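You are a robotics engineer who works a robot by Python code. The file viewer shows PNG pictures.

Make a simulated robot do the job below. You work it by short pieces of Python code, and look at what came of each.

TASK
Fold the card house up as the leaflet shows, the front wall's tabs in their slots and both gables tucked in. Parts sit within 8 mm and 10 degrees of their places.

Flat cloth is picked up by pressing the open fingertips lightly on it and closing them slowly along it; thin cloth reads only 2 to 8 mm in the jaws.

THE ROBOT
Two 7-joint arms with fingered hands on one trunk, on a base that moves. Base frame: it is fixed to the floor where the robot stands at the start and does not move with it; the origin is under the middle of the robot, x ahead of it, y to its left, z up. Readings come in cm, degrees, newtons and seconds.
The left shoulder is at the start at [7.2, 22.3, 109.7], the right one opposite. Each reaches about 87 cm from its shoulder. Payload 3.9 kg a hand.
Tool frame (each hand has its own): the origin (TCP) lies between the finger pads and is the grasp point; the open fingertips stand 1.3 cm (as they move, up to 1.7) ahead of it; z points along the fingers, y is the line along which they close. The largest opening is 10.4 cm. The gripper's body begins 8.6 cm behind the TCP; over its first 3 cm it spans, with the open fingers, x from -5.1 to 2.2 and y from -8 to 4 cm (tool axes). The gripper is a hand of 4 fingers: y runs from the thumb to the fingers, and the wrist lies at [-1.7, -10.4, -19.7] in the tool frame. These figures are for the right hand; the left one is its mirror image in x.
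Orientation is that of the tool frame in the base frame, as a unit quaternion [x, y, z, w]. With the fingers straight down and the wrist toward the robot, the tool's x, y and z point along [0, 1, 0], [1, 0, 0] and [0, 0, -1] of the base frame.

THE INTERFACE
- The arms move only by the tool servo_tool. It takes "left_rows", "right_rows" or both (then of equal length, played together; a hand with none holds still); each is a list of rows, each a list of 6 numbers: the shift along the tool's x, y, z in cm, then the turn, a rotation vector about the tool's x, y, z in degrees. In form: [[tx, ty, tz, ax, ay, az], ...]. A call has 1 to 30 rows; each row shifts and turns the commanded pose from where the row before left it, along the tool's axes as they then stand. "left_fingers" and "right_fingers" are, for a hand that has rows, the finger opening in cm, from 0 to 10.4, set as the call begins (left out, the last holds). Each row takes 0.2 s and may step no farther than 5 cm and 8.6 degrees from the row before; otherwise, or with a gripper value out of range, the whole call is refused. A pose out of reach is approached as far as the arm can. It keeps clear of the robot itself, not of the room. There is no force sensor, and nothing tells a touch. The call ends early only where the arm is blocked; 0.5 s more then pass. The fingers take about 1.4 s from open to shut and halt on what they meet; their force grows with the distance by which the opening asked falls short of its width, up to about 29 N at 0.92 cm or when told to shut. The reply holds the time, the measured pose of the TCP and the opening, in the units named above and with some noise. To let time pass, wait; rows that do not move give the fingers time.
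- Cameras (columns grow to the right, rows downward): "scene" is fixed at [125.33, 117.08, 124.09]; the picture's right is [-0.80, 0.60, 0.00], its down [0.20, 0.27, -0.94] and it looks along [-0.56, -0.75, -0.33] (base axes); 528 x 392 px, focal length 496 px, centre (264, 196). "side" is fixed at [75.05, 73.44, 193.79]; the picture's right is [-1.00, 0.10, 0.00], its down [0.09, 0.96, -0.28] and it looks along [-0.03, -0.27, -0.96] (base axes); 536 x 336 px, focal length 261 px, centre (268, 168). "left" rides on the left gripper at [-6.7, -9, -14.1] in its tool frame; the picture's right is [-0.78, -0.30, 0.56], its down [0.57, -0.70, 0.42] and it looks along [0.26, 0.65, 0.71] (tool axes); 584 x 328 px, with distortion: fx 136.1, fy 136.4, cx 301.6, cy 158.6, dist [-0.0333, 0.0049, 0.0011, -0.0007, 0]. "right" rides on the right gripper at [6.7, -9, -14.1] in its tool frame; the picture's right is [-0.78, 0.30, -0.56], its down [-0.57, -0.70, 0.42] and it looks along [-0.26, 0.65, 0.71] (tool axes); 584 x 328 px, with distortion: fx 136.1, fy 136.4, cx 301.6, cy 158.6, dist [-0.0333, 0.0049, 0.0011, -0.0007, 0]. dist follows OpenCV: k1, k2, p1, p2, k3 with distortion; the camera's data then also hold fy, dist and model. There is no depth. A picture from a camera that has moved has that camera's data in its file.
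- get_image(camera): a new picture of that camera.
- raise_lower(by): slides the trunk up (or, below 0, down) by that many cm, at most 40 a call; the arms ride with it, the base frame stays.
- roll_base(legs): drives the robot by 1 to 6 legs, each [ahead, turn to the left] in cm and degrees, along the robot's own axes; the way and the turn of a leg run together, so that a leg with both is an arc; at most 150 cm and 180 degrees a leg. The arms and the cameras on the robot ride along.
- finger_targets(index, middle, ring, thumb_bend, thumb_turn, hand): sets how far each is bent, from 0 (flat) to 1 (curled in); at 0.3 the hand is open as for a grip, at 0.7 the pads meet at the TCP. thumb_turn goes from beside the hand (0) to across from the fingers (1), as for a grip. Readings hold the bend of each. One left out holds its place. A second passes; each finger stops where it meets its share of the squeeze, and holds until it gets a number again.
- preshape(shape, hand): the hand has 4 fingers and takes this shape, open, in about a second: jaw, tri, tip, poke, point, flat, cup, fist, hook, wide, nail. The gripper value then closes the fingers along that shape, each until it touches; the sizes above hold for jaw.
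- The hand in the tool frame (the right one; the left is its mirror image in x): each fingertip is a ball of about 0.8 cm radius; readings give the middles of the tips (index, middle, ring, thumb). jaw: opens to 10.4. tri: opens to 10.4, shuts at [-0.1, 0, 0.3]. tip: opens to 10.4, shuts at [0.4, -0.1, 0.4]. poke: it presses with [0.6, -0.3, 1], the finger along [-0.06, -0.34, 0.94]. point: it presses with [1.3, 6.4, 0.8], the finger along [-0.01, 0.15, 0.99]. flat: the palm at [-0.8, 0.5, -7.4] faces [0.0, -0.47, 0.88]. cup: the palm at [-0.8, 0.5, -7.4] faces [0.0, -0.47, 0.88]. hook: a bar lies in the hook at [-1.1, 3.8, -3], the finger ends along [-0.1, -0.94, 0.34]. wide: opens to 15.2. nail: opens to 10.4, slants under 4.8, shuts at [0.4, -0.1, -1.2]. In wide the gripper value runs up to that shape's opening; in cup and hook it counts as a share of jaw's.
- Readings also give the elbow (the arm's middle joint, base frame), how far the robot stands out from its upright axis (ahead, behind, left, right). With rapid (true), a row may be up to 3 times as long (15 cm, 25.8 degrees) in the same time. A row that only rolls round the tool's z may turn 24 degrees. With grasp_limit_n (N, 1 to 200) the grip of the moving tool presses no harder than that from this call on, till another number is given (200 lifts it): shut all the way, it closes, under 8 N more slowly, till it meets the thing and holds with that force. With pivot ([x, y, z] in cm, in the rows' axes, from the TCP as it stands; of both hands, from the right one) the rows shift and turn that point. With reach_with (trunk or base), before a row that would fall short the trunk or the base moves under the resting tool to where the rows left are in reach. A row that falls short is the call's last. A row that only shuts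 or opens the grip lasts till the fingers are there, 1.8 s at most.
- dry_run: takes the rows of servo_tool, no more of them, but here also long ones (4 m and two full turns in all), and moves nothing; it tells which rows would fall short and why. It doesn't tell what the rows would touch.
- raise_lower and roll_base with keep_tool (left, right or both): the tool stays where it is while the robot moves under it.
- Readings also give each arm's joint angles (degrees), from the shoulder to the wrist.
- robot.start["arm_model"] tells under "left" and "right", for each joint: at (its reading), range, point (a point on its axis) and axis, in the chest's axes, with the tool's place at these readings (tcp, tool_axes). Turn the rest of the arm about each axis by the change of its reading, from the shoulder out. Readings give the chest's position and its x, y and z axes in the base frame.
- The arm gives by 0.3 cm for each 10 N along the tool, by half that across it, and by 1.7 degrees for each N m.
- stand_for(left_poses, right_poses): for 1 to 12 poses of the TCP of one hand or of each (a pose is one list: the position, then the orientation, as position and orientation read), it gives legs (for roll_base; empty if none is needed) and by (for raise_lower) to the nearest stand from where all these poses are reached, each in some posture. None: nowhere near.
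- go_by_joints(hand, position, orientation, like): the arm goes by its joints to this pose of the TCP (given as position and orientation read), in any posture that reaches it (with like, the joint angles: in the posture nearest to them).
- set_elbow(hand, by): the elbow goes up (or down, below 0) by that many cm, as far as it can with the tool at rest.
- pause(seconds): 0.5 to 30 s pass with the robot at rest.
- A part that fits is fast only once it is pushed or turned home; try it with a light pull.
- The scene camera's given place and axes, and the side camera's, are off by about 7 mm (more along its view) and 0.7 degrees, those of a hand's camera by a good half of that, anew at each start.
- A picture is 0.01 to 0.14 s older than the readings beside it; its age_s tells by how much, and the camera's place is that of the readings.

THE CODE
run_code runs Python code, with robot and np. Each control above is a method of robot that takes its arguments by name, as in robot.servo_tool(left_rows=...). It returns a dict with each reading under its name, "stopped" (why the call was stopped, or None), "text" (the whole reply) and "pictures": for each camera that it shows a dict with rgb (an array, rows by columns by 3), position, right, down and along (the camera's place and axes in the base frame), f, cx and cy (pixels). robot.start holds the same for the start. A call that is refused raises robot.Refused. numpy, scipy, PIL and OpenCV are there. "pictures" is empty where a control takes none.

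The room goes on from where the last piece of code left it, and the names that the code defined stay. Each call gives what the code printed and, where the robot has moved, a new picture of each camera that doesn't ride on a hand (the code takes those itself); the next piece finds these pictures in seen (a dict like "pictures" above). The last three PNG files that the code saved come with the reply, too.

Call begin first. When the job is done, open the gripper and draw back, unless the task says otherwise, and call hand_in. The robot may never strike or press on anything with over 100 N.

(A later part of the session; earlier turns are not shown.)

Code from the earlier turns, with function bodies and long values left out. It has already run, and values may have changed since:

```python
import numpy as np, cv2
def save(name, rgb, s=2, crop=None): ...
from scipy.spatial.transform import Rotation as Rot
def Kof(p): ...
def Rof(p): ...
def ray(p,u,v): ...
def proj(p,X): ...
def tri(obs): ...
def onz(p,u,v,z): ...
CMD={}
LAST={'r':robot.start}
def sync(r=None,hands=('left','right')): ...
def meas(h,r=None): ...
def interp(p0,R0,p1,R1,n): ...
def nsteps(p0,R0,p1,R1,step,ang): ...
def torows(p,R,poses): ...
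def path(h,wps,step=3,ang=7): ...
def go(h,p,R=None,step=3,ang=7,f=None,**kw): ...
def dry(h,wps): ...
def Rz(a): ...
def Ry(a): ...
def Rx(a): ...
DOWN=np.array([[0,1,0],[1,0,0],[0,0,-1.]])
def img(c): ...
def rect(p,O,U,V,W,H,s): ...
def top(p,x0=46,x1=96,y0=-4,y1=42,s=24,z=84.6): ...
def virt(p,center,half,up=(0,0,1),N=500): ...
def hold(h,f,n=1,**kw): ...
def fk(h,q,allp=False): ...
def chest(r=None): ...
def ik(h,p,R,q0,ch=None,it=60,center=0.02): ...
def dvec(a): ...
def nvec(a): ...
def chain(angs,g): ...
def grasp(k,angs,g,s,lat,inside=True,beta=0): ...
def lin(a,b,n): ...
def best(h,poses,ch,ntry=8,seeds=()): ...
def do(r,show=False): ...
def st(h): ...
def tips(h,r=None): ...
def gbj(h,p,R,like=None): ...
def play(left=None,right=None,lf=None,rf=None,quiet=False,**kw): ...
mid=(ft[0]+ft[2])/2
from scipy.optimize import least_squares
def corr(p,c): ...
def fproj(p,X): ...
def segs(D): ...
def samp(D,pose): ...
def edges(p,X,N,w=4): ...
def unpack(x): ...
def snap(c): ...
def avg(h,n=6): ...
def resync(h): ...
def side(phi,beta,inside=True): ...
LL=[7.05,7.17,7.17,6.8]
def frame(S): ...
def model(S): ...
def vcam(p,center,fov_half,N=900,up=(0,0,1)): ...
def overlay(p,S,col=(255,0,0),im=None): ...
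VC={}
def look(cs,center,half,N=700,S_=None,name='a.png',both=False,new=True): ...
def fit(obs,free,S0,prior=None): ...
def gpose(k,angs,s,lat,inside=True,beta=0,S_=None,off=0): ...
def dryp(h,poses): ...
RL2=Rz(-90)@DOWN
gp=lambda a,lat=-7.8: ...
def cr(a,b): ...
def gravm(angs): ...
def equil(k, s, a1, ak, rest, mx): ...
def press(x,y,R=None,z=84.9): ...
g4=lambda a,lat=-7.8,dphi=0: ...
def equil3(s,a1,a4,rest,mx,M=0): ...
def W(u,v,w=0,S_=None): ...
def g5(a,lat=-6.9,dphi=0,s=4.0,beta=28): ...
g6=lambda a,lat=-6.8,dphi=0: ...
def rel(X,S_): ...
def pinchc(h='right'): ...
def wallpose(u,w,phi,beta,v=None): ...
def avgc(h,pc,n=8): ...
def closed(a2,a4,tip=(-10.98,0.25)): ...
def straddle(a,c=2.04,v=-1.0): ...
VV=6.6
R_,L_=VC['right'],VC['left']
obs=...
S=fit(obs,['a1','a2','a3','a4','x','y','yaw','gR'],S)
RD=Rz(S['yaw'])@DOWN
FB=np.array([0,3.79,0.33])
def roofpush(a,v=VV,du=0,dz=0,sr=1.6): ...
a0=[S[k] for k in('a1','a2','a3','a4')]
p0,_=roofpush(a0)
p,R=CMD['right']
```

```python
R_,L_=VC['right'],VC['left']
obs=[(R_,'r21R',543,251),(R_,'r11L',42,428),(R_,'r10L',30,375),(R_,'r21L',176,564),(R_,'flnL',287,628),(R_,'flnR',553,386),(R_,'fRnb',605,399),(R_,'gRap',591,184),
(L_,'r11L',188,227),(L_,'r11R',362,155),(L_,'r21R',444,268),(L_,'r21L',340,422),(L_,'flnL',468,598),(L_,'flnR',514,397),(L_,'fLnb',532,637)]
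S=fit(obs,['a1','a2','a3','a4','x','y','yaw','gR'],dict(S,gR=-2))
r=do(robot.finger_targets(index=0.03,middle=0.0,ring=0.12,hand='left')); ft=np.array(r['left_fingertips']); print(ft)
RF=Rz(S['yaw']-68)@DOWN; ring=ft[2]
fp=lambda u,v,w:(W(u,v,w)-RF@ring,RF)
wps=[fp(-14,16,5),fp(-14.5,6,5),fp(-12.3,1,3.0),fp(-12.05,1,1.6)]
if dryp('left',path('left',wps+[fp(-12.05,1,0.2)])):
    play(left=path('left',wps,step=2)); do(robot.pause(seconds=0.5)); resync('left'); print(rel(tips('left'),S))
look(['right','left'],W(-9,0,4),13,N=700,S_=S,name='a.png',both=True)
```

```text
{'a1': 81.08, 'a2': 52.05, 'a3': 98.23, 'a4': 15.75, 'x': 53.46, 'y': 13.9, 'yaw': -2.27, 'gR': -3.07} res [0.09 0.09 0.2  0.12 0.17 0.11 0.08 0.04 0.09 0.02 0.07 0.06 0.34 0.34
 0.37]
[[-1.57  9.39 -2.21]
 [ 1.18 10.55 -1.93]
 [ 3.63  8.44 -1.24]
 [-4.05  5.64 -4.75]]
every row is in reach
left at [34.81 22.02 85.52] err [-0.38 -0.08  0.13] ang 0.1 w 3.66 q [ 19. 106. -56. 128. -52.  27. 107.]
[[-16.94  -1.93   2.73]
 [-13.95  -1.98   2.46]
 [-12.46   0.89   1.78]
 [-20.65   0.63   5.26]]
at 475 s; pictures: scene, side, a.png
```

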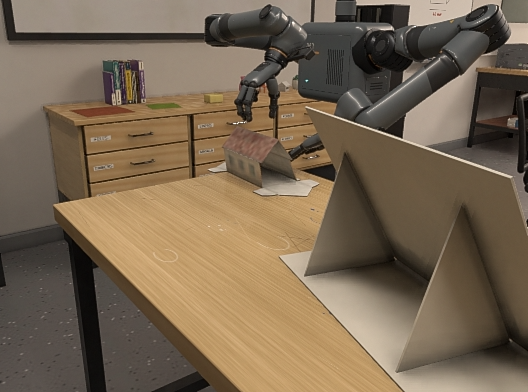

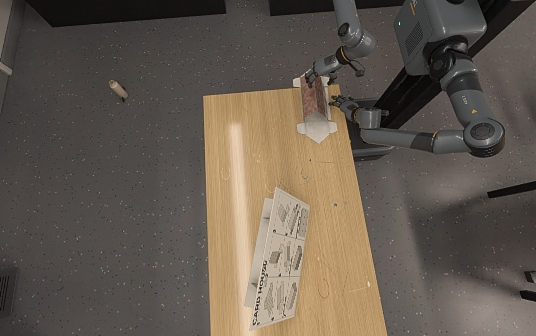

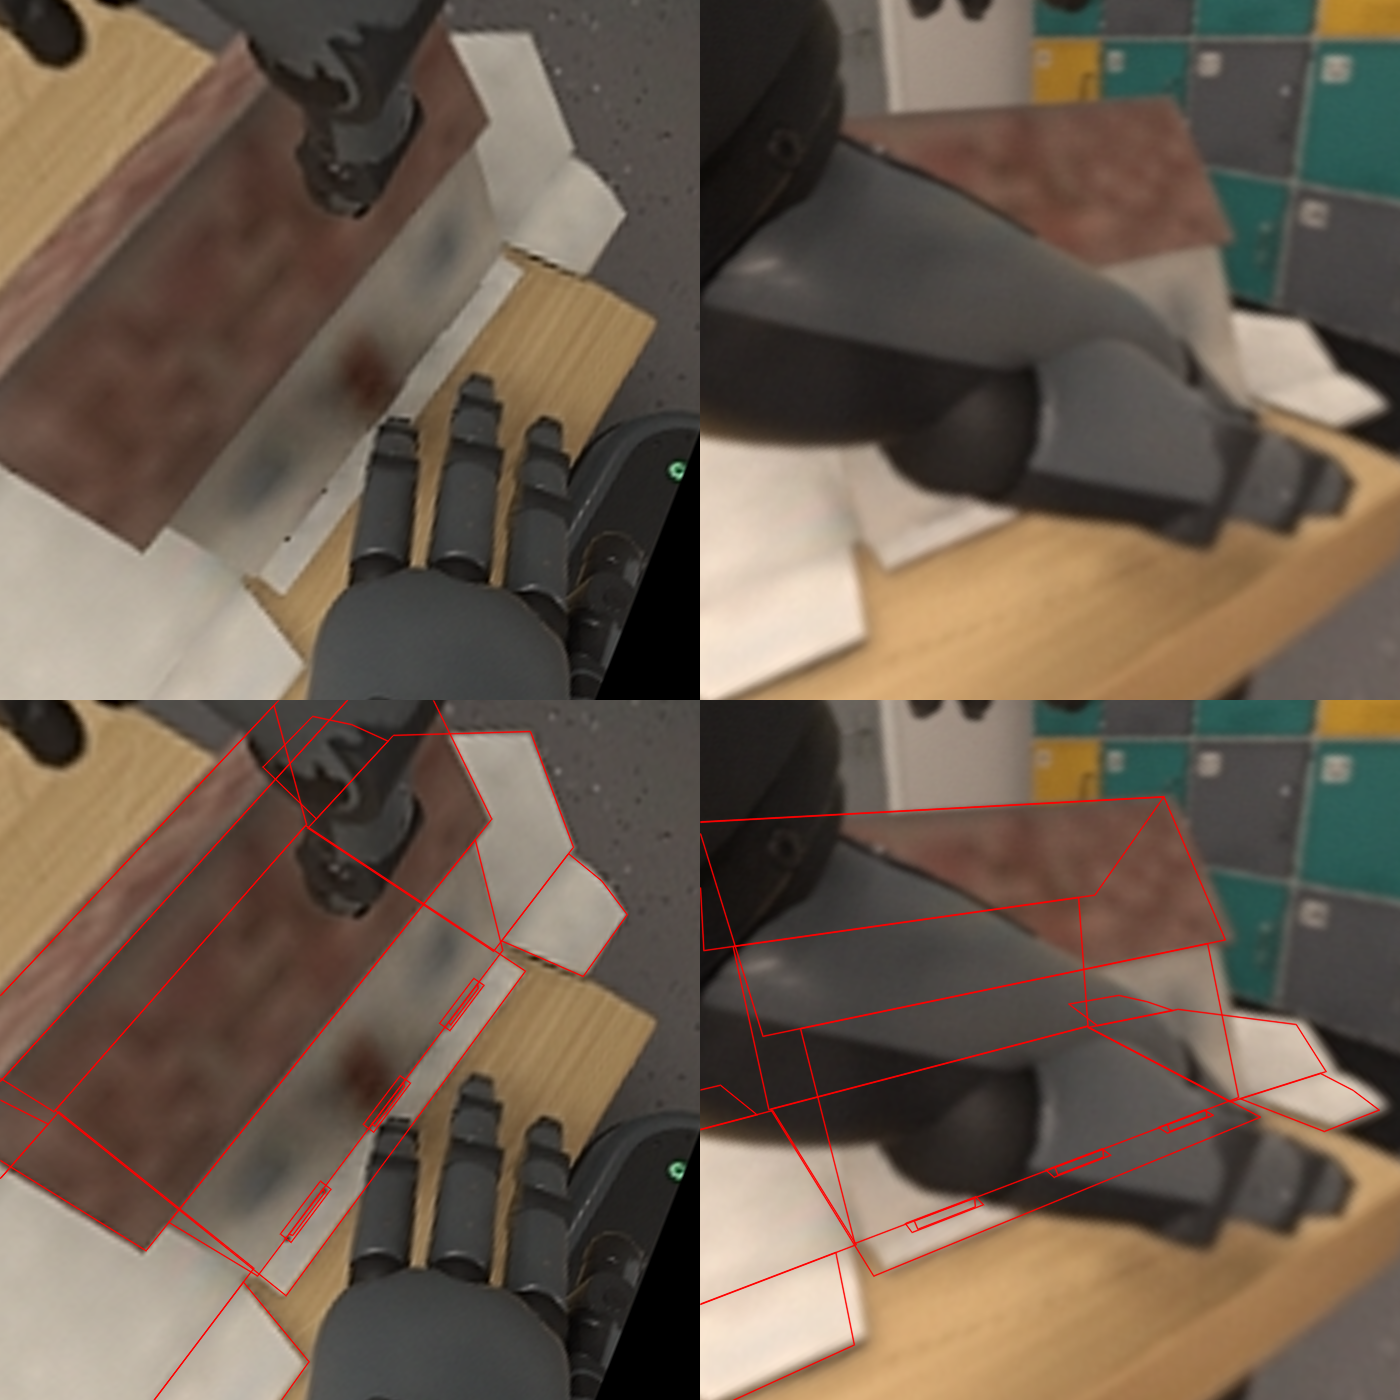

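```python
play(left=path('left',[fp(-11.75,1,1.4),fp(-11.75,1,0.35)],step=0.3)); print(rel(tips('left'),S))
RD=Rz(S['yaw'])@DOWN; VV=0.8
a0=[S[k] for k in('a1','a2','a3','a4')]
p0,_=roofpush(a0,v=VV)
play(right=path('right',[(p0+[0.6,0,2.5],RD),(p0+[0.5,0,0.0],RD)],step=0.8))
for du,dz in [(-0.3,0),(-1.0,-0.05),(-1.7,-0.15)]:
    play(right=path('right',[(p0+[du,0,dz],RD)],step=0.15)); print(rel(tips('left')[2],S))
look(['right','scene'],W(-7,0,6),13,N=700,S_=S,name='a.png',both=True)
```

```text
left at [35.78 22.1  84.64] err [0.29 0.02 0.5 ] ang 1.0 w 3.66 q [ 19. 103. -57. 125. -53.  27. 106.]
[[-15.97  -1.78   1.93]
 [-12.98  -1.83   1.7 ]
 [-11.49   1.04   1.  ]
 [-19.71   0.79   4.4 ]]
right at [47.99 15.06 97.04] err [-0.17  0.13  0.02] ang 0.4 w 6.11 q [  91.   21.  -72.   91. -126.   90.  -90.]
right at [47.47 15.16 97.25] err [0.11 0.23 0.23] ang 0.6 w 6.15 q [  91.   21.  -73.   92. -126.   91.  -89.]
[-11.44   1.01   0.96]
right at [47.08 14.94 97.5 ] err [0.42 0.01 0.53] ang 1.3 w 6.15 q [  91.   21.  -73.   94. -126.   91.  -88.]
[-11.49   1.     0.82]
STOPPED/SHORT None
t: 484.0
left_position: [35.7, 22.07, 84.54]
left_orientation: [0.986, 0.167, 0.006, 0.008]
left_grip_width: 3.66
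left_shape: fingers
left_bend: [0.0, 0.0, 0.12, 0.7, 0.0]
left_fingertips: [[-1.57, 9.39, -2.21], [1.18, 10.55, -1.93], [3.63, 8.4, -1.25], [-4.05, 5.64, -4.75]]
left_joint angles: [18.4, 102.7, -56.5, 125.1, -52.7, 26.9, 105.1]
left_elbow: [10.78, 50.87, 121.93]
right_position: [46.48, 15.02, 97.78]
right_orientation: [0.72, 0.694, 0.013, 0.011]
right_grip_width: 6.33
right_shape: tri
right_bend: [0.46, 0.45, 0.95, 0.46, 1.0]
right_fingertips: [[1.1, 3.94, 0.45], [-1.14, 3.97, 0.41], [-3.04, -0.71, -5.46], [0.01, -3.9, 0.33]]
right_joint angles: [91.7, 21.1, -72.6, 94.7, -126.1, 92.1, -87.1]
right_elbow: [38.05, -20.19, 120.89]
right joints allow a turn about the tool's z of: [90.0, -70.0]
trunk travel left (down, up): [-62.9, 31.1]
robot x, y, heading: [-0.06, -0.13, 0.0]
stands out: [53.5, 23.5, 58.0, 29.2]
chest position: [-0.2, -0.07, 117.27]
chest axes: [[1.0, -0.0003, 0.0006], [0.0003, 1.0, 0.0002], [-0.0006, -0.0002, 1.0]]
Traceback (most recent call last):
  File "code69", line 8, in <module>
    play(right=path('right',[(p0+[du,0,dz],RD)],step=0.15)); print(rel(tips('left')[2],S))
    ~~~~^^^^^^^^^^^^^^^^^^^^^^^^^^^^^^^^^^^^^^^^^^^^^^^^^^^
  File "code14", line 36, in play
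    print('STOPPED/SHORT',r['stopped']); print(r['text']); sync(r,[h for h in L if L[h]]); raise RuntimeError('short')
                                                                                           ^^^^^^^^^^^^^^^^^^^^^^^^^^^
RuntimeError: short
at 484 s; pictures: scene, side
```

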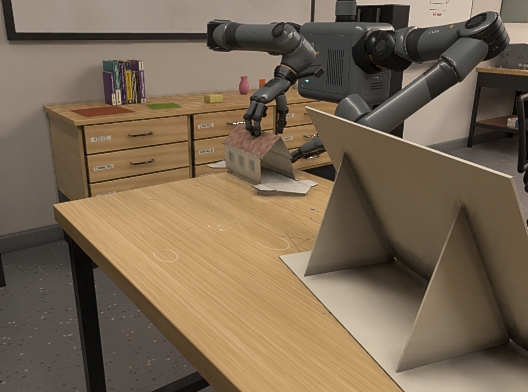

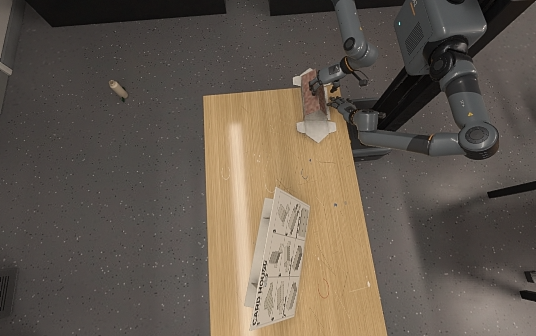

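```python
look(['right','left'],W(-7,0,6),14,N=700,S_=S,name='b.png',both=True)
CMD['right']=(p0+[-1.7,0,-0.15],RD)
TOL={'p':1.0,'a':4}
def play(left=None,right=None,lf=None,rf=None,quiet=False,**kw):
    n=max(len(left or []),len(right or []))
    L={'left':left,'right':right}
    for h in L:
        if L[h] and len(L[h])<n: L[h]=list(L[h])+[L[h][-1]]*(n-len(L[h]))
    for i in range(0,n,30):
        a=dict(kw)
        for h,f in (('left',lf),('right',rf)):
            if L[h]:
                a[h+'_rows']=torows(*CMD[h],L[h][i:i+30])
                if f is not None and i==0: a[h+'_fingers']=f
        r=robot.servo_tool(**a); LAST['r']=r
        bad=bool(r['stopped'])
        for h in L:
            if L[h]:
                CMD[h]=L[h][i:i+30][-1]; p,R=meas(h)
                if np.linalg.norm(p-CMD[h][0])>TOL['p'] or np.degrees(Rot.from_matrix(R.T@CMD[h][1]).magnitude())>TOL['a']: bad=True
        if bad:
            print('STOPPED/OFF (CMD kept unless stopped)',r['stopped']); print(r['text'])
            if r['stopped']: sync(r,[h for h in L if L[h]])
            raise RuntimeError('off')
    if not quiet:
        for h in L:
            if L[h]:
                p,R=meas(h); print(h,'at',p,'err',p-CMD[h][0],'ang %.1f'%np.degrees(Rot.from_matrix(R.T@CMD[h][1]).magnitude()),'w',r[h+'_grip_width'],'q',np.round(r[h+'_joint angles']))
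    return r
play(right=path('right',[(p0+[0.4,0,0.1],RD)],step=0.15)); play(right=path('right',[(p0+[0.8,0,4],RD)],step=1))
do(robot.pause(seconds=0.5)); resync('right')
look(['right','left'],W(-7,0,6),14,N=700,S_=S,name='a.png',both=True)
```

```text
right at [47.96 14.99 97.22] err [-0.1   0.06  0.1 ] ang 0.3 w 5.9 q [  91.   21.  -73.   91. -125.   90.  -90.]
right at [ 48.38  15.01 101.03] err [-0.08  0.08  0.01] ang 0.3 w 5.98 q [  93.   22.  -69.   90. -123.   92.  -93.]
at 492 s; pictures: scene, side, b.png, a.png
```

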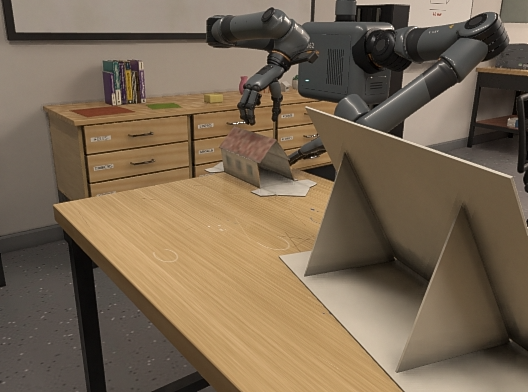

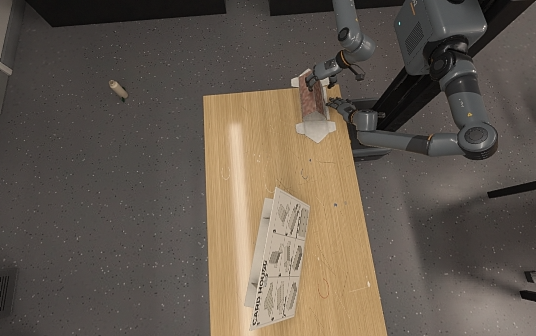

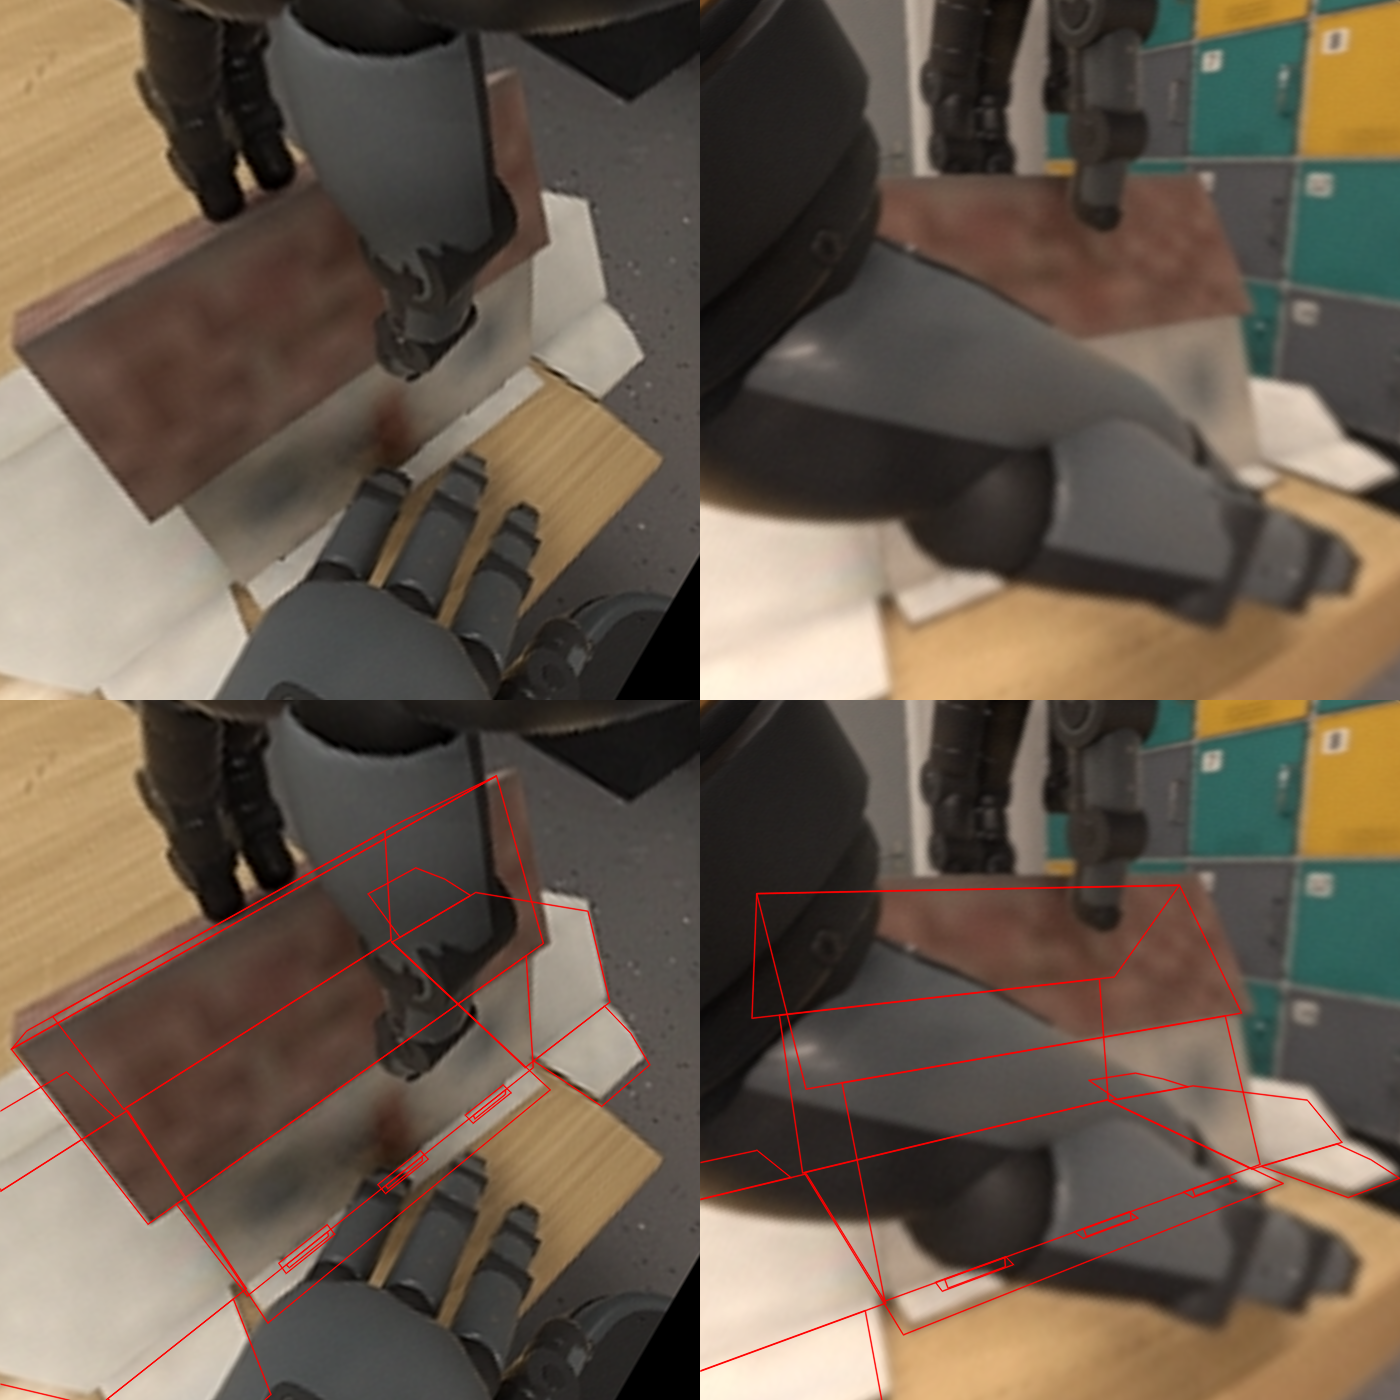

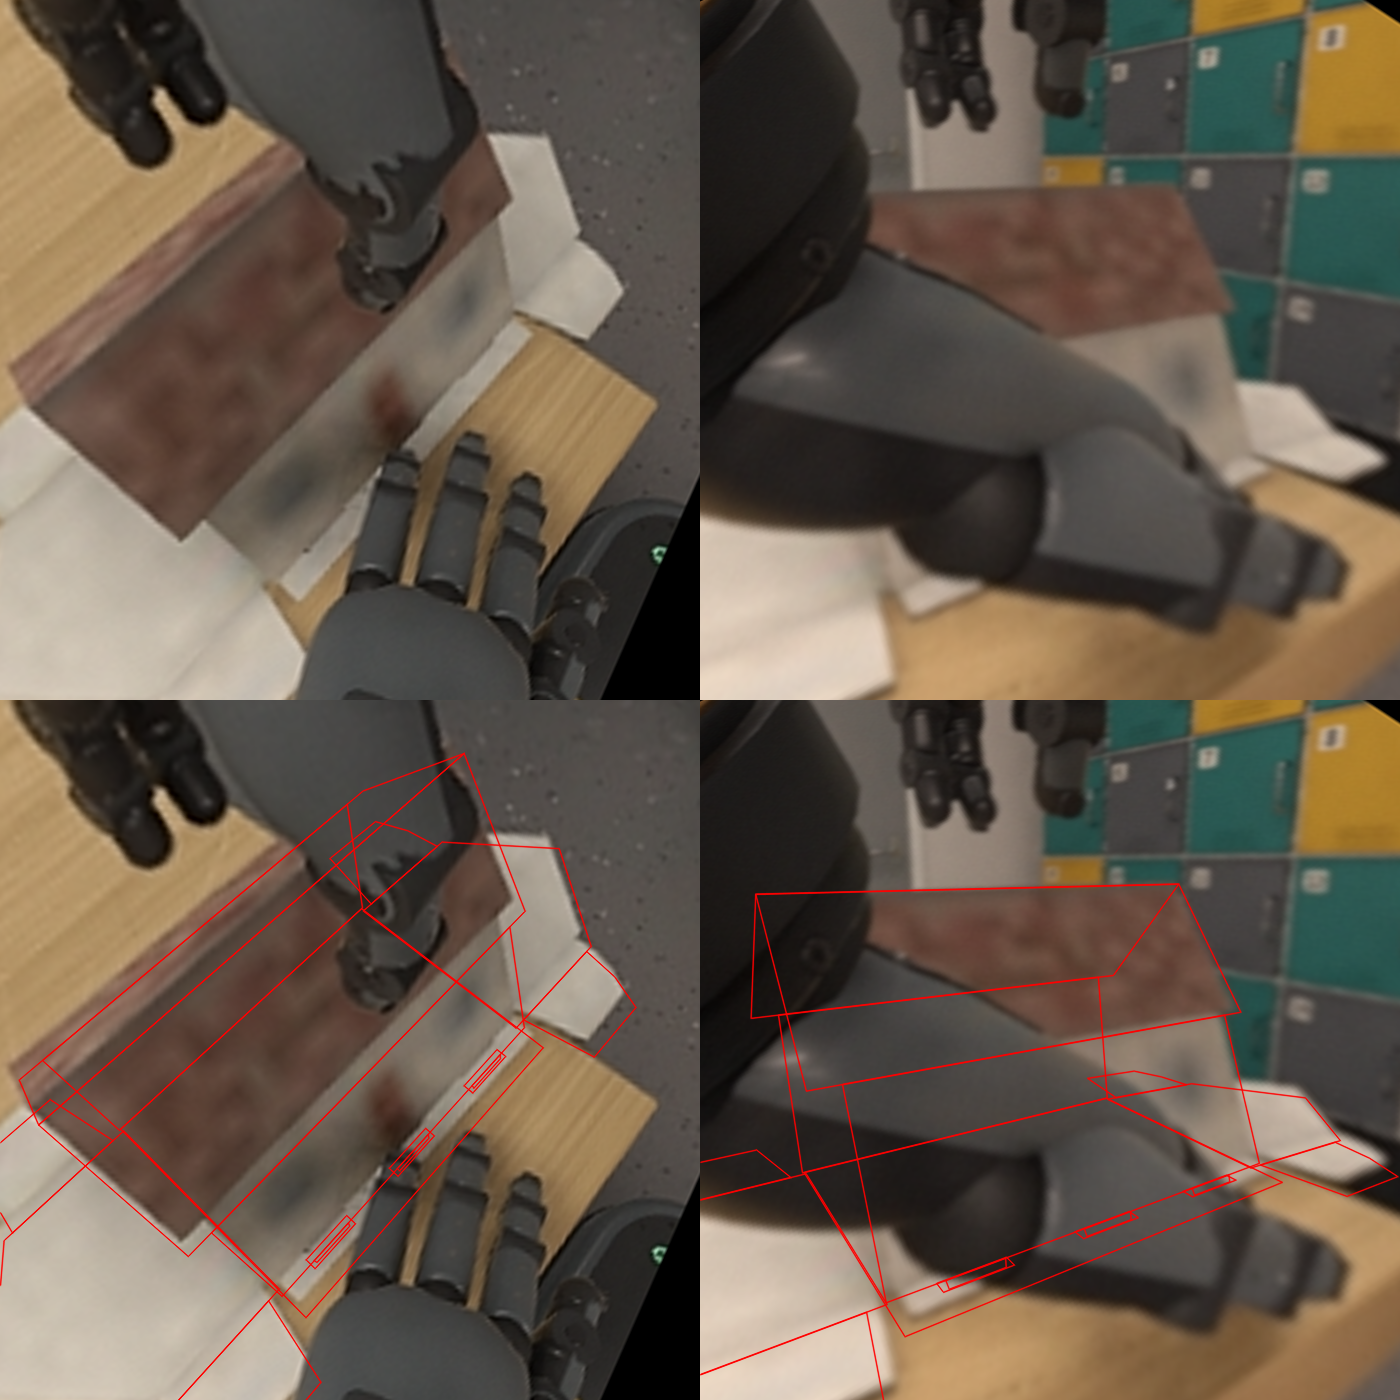

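```python
R_,L_=VC['right'],VC['left']
obs=[(R_,'r21R',514,200),(R_,'r11L',30,405),(R_,'r10L',9,364),(R_,'r21L',180,541),(R_,'flnL',298,601),(R_,'flnR',531,334),(R_,'fRnb',587,338),(R_,'gRap',547,137),
(L_,'r11R',478,185),(L_,'r21R',533,308),(L_,'flnL',208,616),(L_,'fRnb',646,480)]
S=fit(obs,['a1','a2','a3','a4','x','y','yaw','gR'],dict(S,gR=-2))
print(rel(tips('left'),S))
go('left',CMD['left'][0]+[0,0,1.3],step=0.4); do(robot.pause(seconds=0.5)); resync('left')
ring=np.array(LAST['r']['left_fingertips'][2])
play(left=path('left',[fp(-11.8,1,1.4),fp(-11.8,1,0.35)],step=0.3)); print(rel(tips('left'),S))
RD=Rz(S['yaw'])@DOWN
a0=[S[k] for k in('a1','a2','a3','a4')]
p0,_=roofpush(a0,v=VV,sr=3.8)
print([rel(roofpush(closed(*q),v=VV,sr=3.8)[0],S) for q in [(52,16),(52,35),(52,50),(58,68)]])
play(right=path('right',[(p0+[0.8,0,3.5],RD),(p0+[0.4,0,0.3],RD)],step=0.8))
TOL['p']=1.4
for du,dz in [(-0.2,-0.15),(-0.7,-0.45),(-1.2,-0.7)]:
    play(right=path('right',[(p0+[du,0,dz],RD)],step=0.15)); print(meas('right')[0]-p0,rel(tips('left')[2],S))
look(['right','scene'],W(-7,0,6),13,N=700,S_=S,name='a.png',both=True)
```

```text
{'a1': 81.33, 'a2': 52.64, 'a3': 97.54, 'a4': 15.75, 'x': 54.18, 'y': 13.61, 'yaw': -1.89, 'gR': -2.82} res [0.1  0.14 0.17 0.17 0.09 0.15 0.22 0.16 0.27 0.08 0.07 0.53]
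[[-16.79  -1.34   1.3 ]
 [-13.8   -1.4    1.03]
 [-11.92   1.09   0.75]
 [-20.48   1.23   3.82]]
left at [35.72 22.21 85.52] err [0.23 0.13 0.08] ang 0.1 w 3.66 q [ 20. 104. -56. 126. -54.  28. 108.]
left at [35.82 21.78 83.92] err [-0.12  0.    0.05] ang 0.8 w 3.66 q [ 19. 101. -57. 124. -56.  27. 109.]
[[-16.61  -1.72   1.21]
 [-13.62  -1.78   0.97]
 [-11.88   0.79   0.7 ]
 [-20.33   0.87   3.69]]
[array([-4.44,  0.8 , 10.38]), array([-4.97,  0.8 , 10.33]), array([-5.64,  0.8 , 10.23]), array([-6.25,  0.8 ,  9.92])]
right at [50.2  14.51 95.69] err [-0.   -0.04 -0.  ] ang 0.4 w 5.98 q [  89.   22.  -74.   88. -126.   87.  -93.]
right at [49.63 14.49 95.42] err [ 0.03 -0.06  0.18] ang 0.4 w 6.07 q [  89.   22.  -74.   90. -127.   87.  -92.]
[-0.17 -0.06  0.03] [-11.85   0.75   0.69]
right at [49.37 14.41 95.35] err [ 0.27 -0.14  0.41] ang 0.7 w 6.31 q [  89.   22.  -74.   90. -127.   87.  -91.]
[-0.43 -0.14 -0.04] [-11.88   0.72   0.71]
right at [49.22 14.53 95.32] err [ 0.62 -0.02  0.63] ang 1.2 w 6.15 q [  89.   22.  -74.   91. -128.   88.  -90.]
[-0.58 -0.02 -0.07] [-11.92   0.67   0.78]
at 505 s; pictures: scene, side, a.png
```

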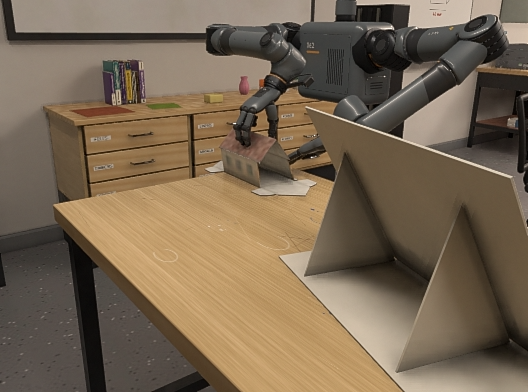

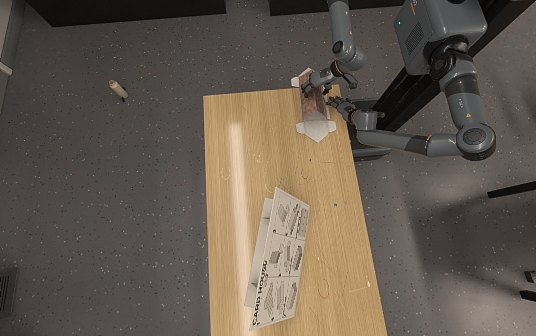

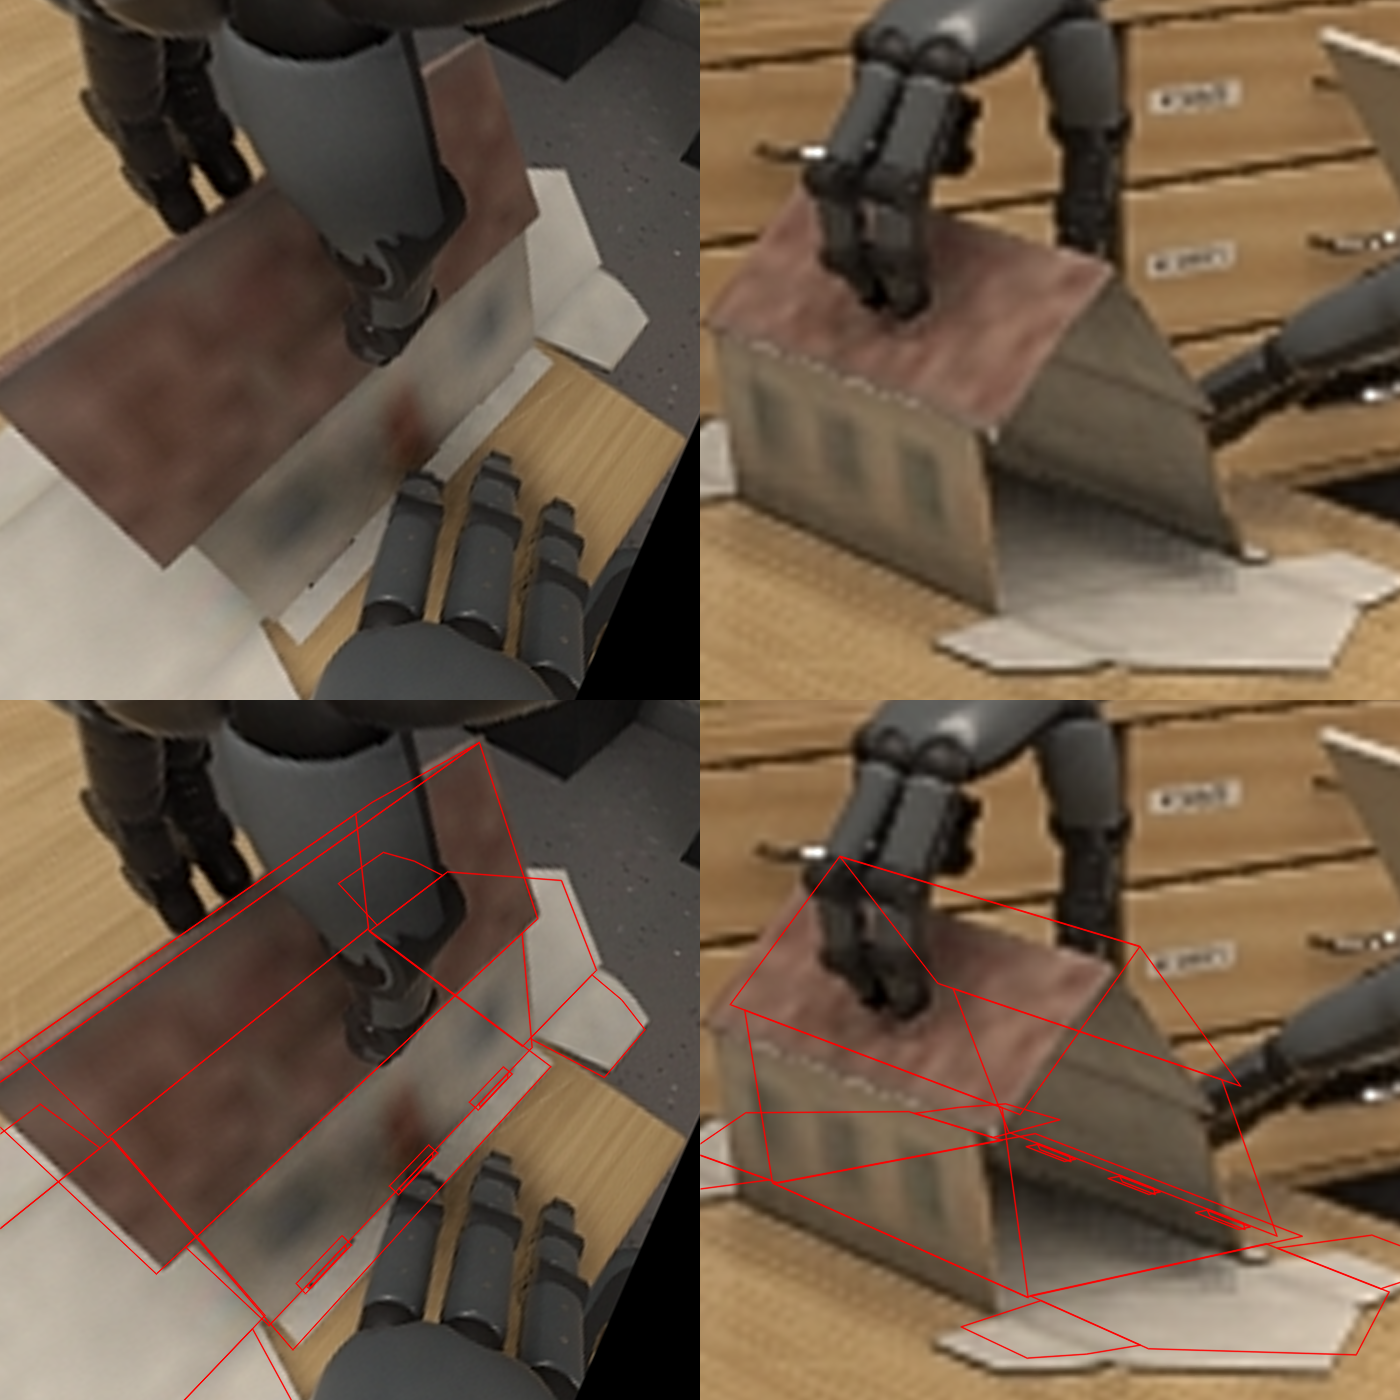

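```python
TOL['p']=2.2; TOL['a']=5
for du,dz in [(-1.6,-1.0),(-2.0,-1.3),(-2.4,-1.6)]:
    play(right=path('right',[(p0+[du,0,dz],RD)],step=0.15)); d=meas('right')[0]-p0; print(d,rel(tips('left')[2],S))
    if d[0]<-1.3: break
look(['right','scene'],W(-7,0,6),13,N=700,S_=S,name='a.png',both=True)
```

```text
right at [49.15 14.52 95.4 ] err [ 0.95 -0.03  1.01] ang 1.9 w 6.19 q [  89.   21.  -75.   91. -128.   88.  -90.]
[-0.65 -0.03  0.01] [-12.03   0.69   0.92]
right at [48.88 14.47 95.26] err [ 1.08 -0.08  1.17] ang 2.4 w 6.08 q [  90.   21.  -75.   92. -129.   88.  -89.]
[-0.92 -0.08 -0.13] [-12.05   0.68   0.92]
right at [48.33 14.43 95.35] err [ 0.93 -0.12  1.56] ang 2.9 w 6.06 q [  90.   21.  -75.   93. -129.   89.  -88.]
[-1.47 -0.12 -0.04] [-12.05   0.68   0.9 ]
at 509 s; pictures: scene, side, a.png
```

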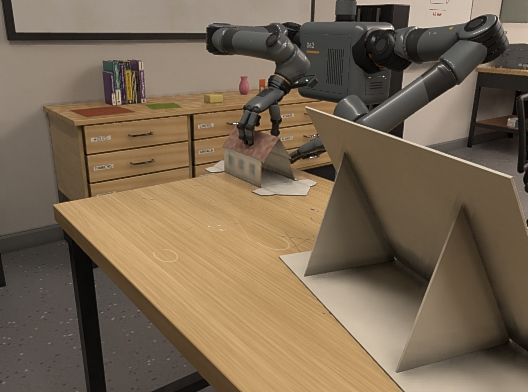

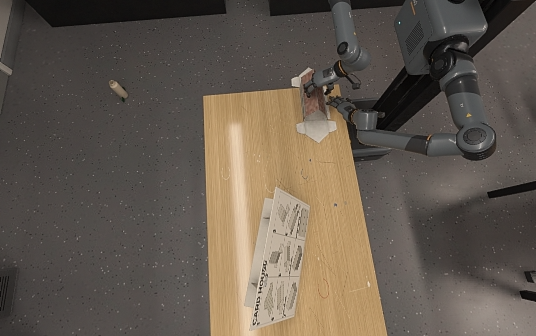

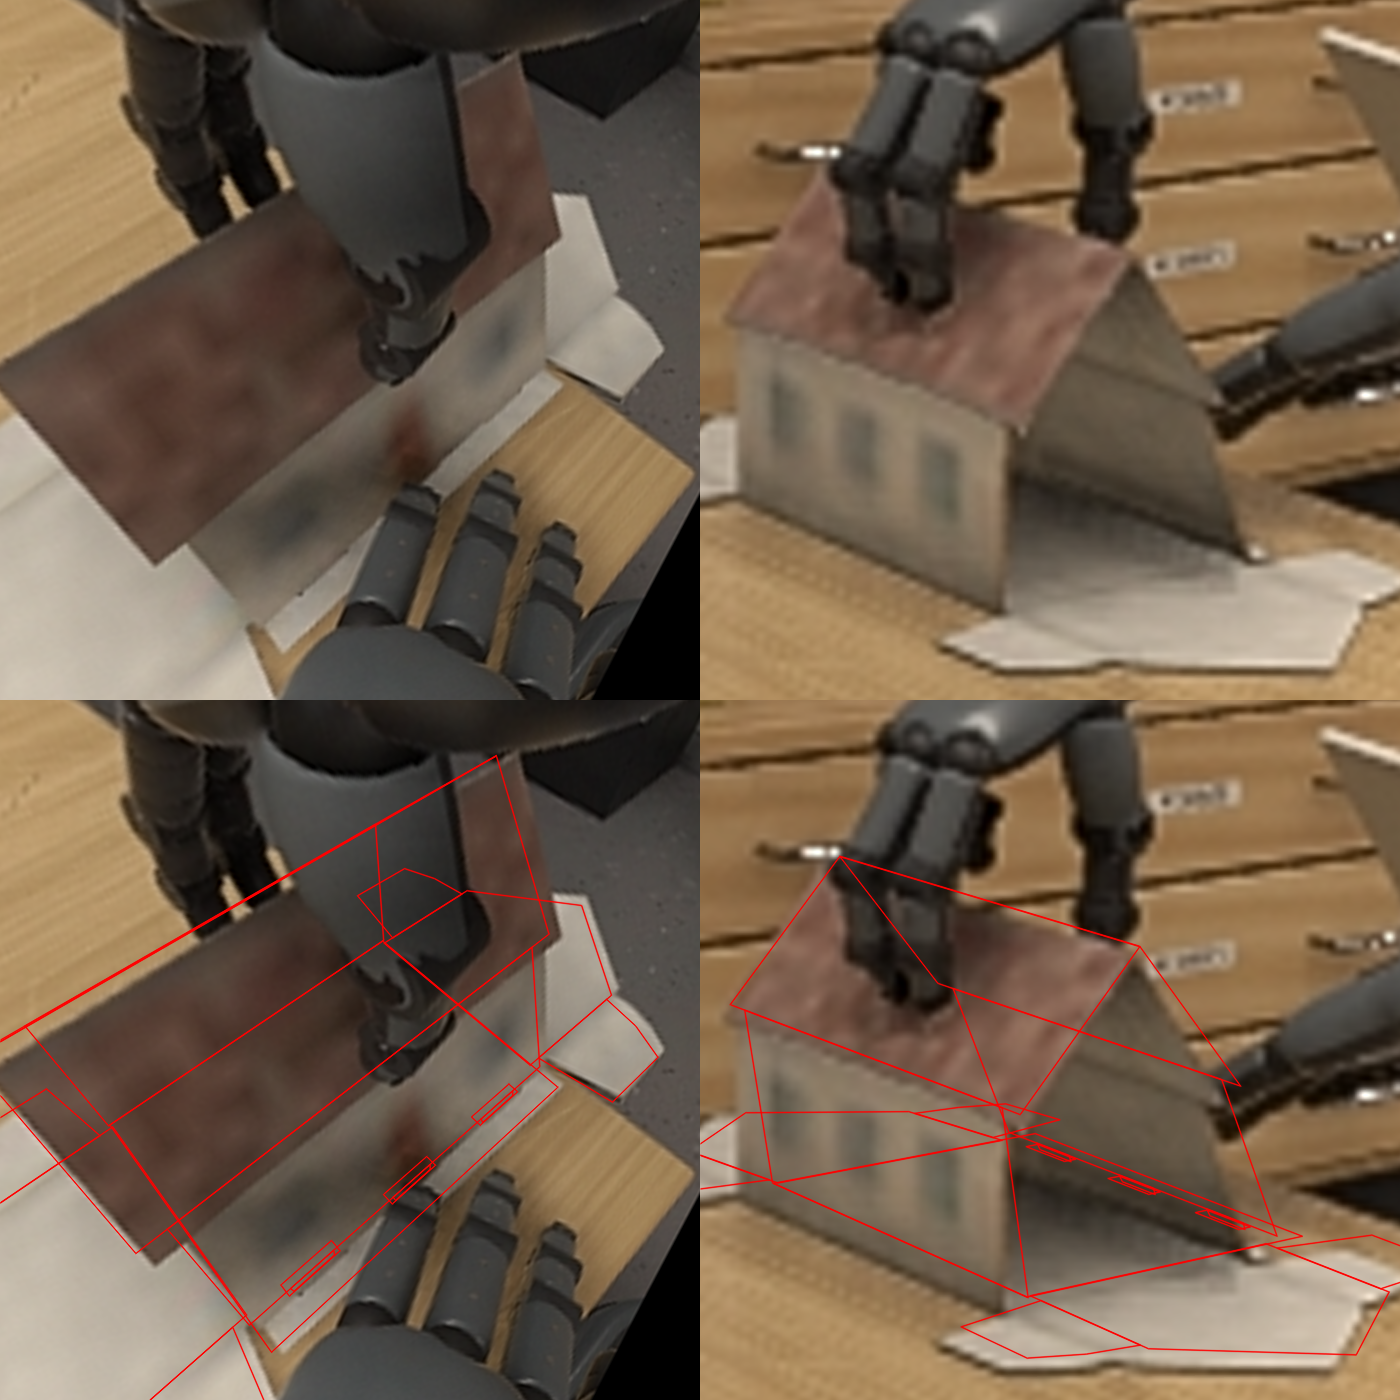

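```python
play(right=path('right',[(p0+[-0.2,0,-0.1],RD),(p0+[0.6,0,0.4],RD)],step=0.2)); play(right=path('right',[(p0+[1,0,5],RD)],step=1))
TOL['p']=1.0;TOL['a']=4
go('left',CMD['left'][0]+[0,0,2],step=0.5); do(robot.pause(seconds=0.5)); resync('left'); resync('right')
play(left=path('left',[fp(-15,6,5),fp(-14,17,6)],step=2))
RLs=Rz(S['yaw'])@RL2
go('left',W(-5,13.5,4.5)-RLs@mid,RLs,step=2)
look(['right','left'],W(-6,0,5),15,N=700,S_=S,name='a.png',both=True)
```

```text
right at [50.42 14.74 95.88] err [0.02 0.19 0.09] ang 0.3 w 5.97 q [  89.   21.  -73.   88. -126.   87.  -94.]
right at [ 50.87  14.68 100.64] err [0.07 0.13 0.25] ang 0.2 w 5.97 q [  93.   22.  -70.   87. -123.   90.  -97.]
left at [35.94 21.77 85.85] err [ 0.   -0.01 -0.02] ang 0.2 w 3.66 q [ 21. 104. -56. 126. -55.  29. 110.]
left at [34.22 37.89 89.65] err [-0.05  0.05  0.13] ang 0.2 w 3.66 q [ 23. 126. -71. 119. -13.  43.  61.]
left at [48.76 35.83 88.34] err [-0.03  0.01  0.06] ang 0.2 w 3.66 q [ 39.  86. -60.  80. -47.  72.  77.]
at 527 s; pictures: scene, side, a.png
```

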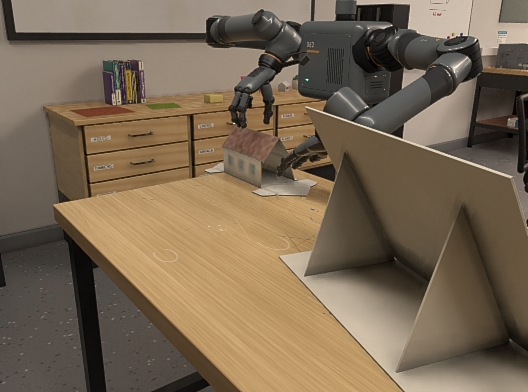

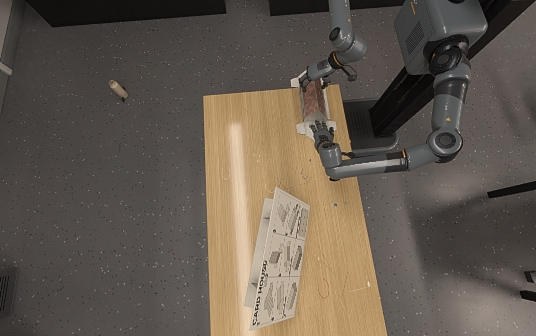

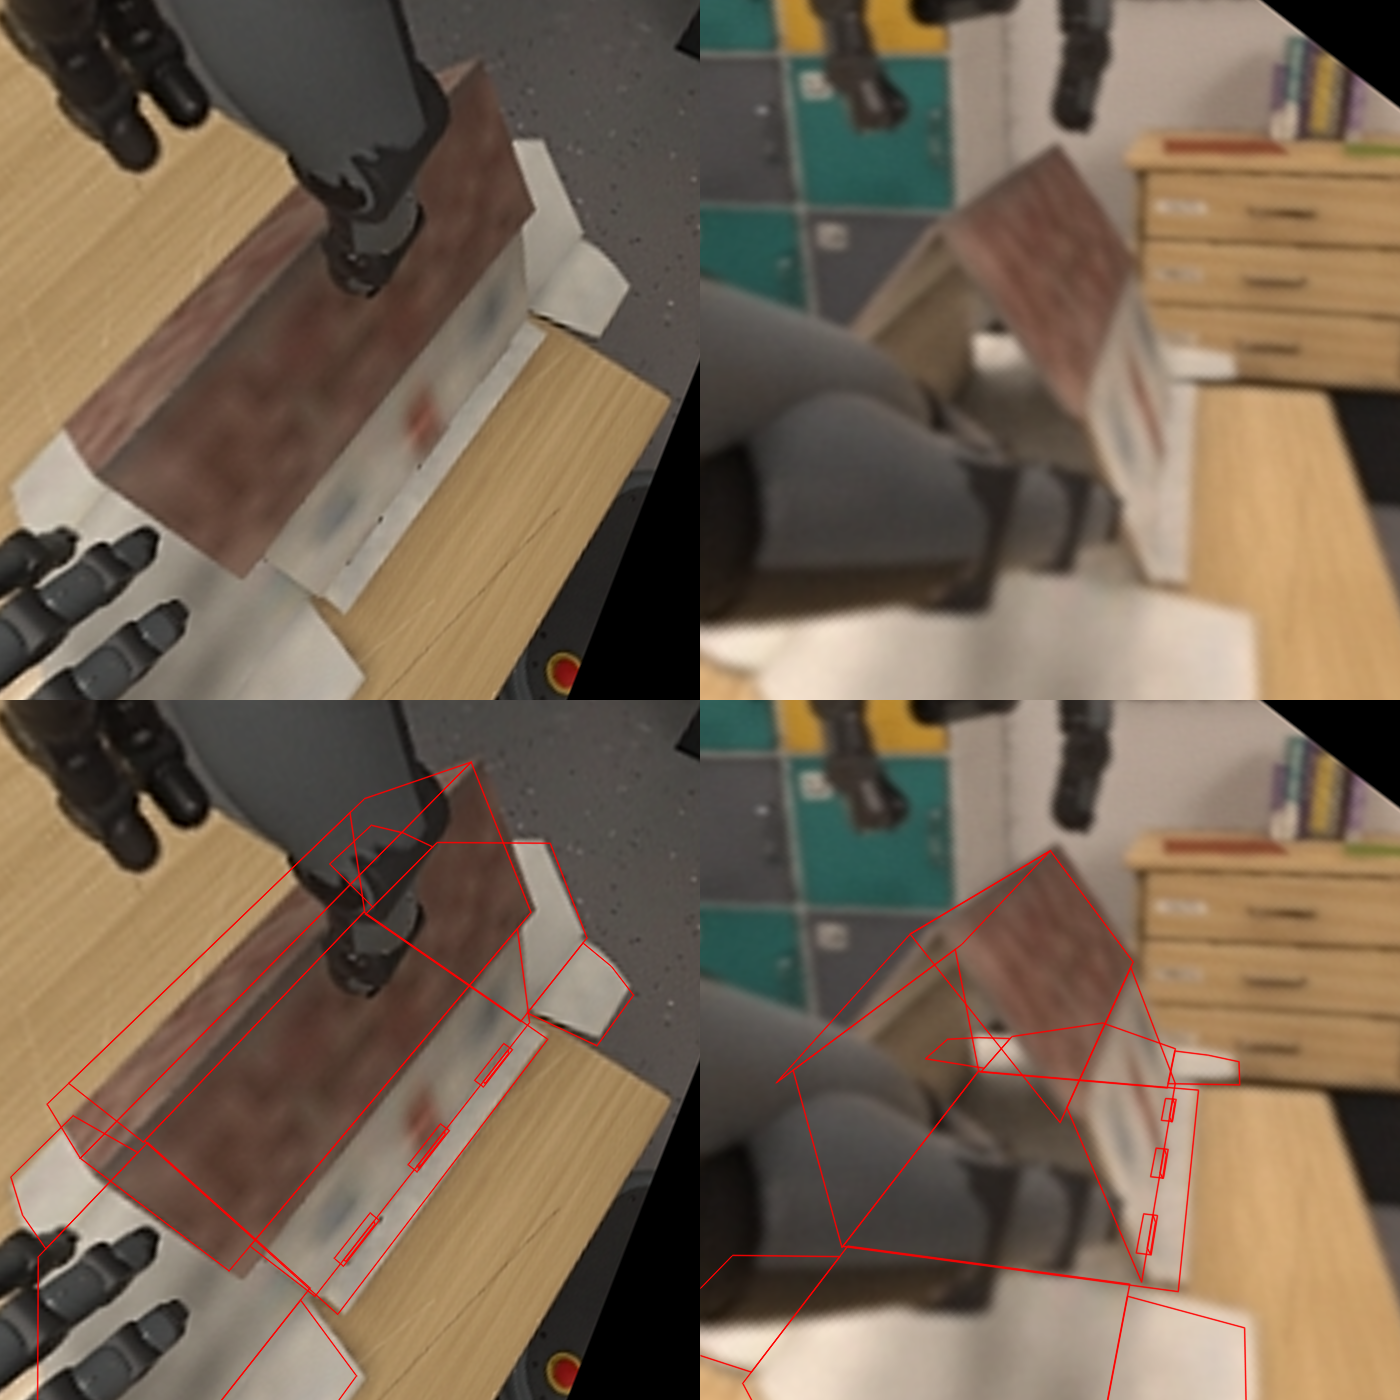

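```python
def fitc(obs,S0,free=('a2','a4','x','y','yaw','gR')):
    free=list(free)
    def mk(x):
        s=dict(S0,**dict(zip(free,x))); a=closed(s['a2'],s['a4']); s.update(a1=a[0],a3=a[2]); return s
    def f(x):
        pt,_=model(mk(x)); r=[]
        for p,k,u,v in obs:
            o,d=ray(p,u,v); w=pt[k]-o; r+=list(w-d*(w@d))
        return np.r_[r,1e-3*(x-np.array([S0[k] for k in free]))]
    s=least_squares(f,[S0[k] for k in free],diff_step=1e-4); out={k:round(float(v),2) for k,v in mk(s.x).items()}
    print({k:out[k] for k in ['a1','a3']+free},'res',np.linalg.norm(s.fun[:3*len(obs)].reshape(-1,3),axis=1)); return out
R_,L_=VC['right'],VC['left']
obs=[(R_,'r21R',535,210),(R_,'r11R',476,60),(R_,'r11L',99,475),(R_,'r10L',63,427),(R_,'r21L',243,579),(R_,'flnL',343,615),(R_,'flnR',547,335),(R_,'fRnb',597,338),(R_,'gRap',545,139),(R_,'fLnb',365,674),
(L_,'r11L',243,221),(L_,'r11R',358,143),(L_,'r21R',438,263),(L_,'r21L',380,420),(L_,'flnL',487,582),(L_,'flnR',497,387),(L_,'fLnb',553,618)]
S=fitc(obs,dict(S,a2=45))
q=W(-4.6,8.0); RLs=Rz(S['yaw'])@RL2
go('left',np.array([q[0],q[1]+2,87.6])-RLs@mid,RLs,step=1.5); do(robot.pause(seconds=0.5)); resync('left')
press(q[0],q[1],RLs,z=85.1)
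o,Rf=frame(S)
RSp=Rf@side(266,12,False)
H,ph=chain([S[k] for k in('a1','a2','a3','a4')],dict(x1=0,yc=0,zh=0,L=LL)); print(np.array(H))
wps=[((52,2,104),Rf@side(268,45,False)),(W(-4.0,-18,9),RSp),(W(-4.0,-13,5.6),RSp)]
do(robot.preshape(shape='tip',hand='right'))
if dryp('right',path('right',wps+[(W(-4,-5,5.3),RSp)])):
    play(right=path('right',wps),rf=1.0); do(robot.pause(seconds=0.5)); resync('right')
print(LAST['r']['right_fingertips'])
look(['right','left'],W(-5,-5,5),14,N=700,S_=S,name='a.png',both=True)
```

```text
{'a1': 88.52, 'a3': 103.62, 'a2': 42.26, 'a4': 15.78, 'x': 54.1, 'y': 13.71, 'yaw': -0.43, 'gR': -2.68} res [0.01 0.21 0.04 0.11 0.02 0.11 0.04 0.09 0.06 0.07 0.12 0.02 0.26 0.05
 0.21 0.09 0.16]
left at [48.49 32.22 86.34] err [-0.01 -0.06 -0.01] ang 0.3 w 3.66 q [ 39.  84. -60.  84. -49.  66.  82.]
left at [48.54 30.37 84.29] err [0.04 0.09 0.44] ang 1.2 w 3.66 q [ 37.  81. -61.  85. -49.  63.  82.]
[[46.94 21.55 86.11]
 [49.62 20.43 85.94]
 [52.26 21.56 85.99]
 [44.39 24.76 89.17]] [0.06, 0.06, 0.09, 0.74, 0.0]
[[  0.     0.     0.  ]
 [  0.18   0.     7.05]
 [ -4.5    0.    12.48]
 [ -8.67   0.     6.65]
 [-10.98   0.     0.25]]
every row is in reach
right at [49.92  0.42 90.58] err [-0.08 -0.32 -0.05] ang 0.1 w 1.01 q [   4.   38.  -33.  102.  -75.   18. -168.]
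[[0.82, 1.18, 0.35], [-1.08, -0.49, -4.55], [-3.04, -0.71, -5.46], [-0.07, -1.37, 0.3]]
at 544 s; pictures: scene, side, a.png
```

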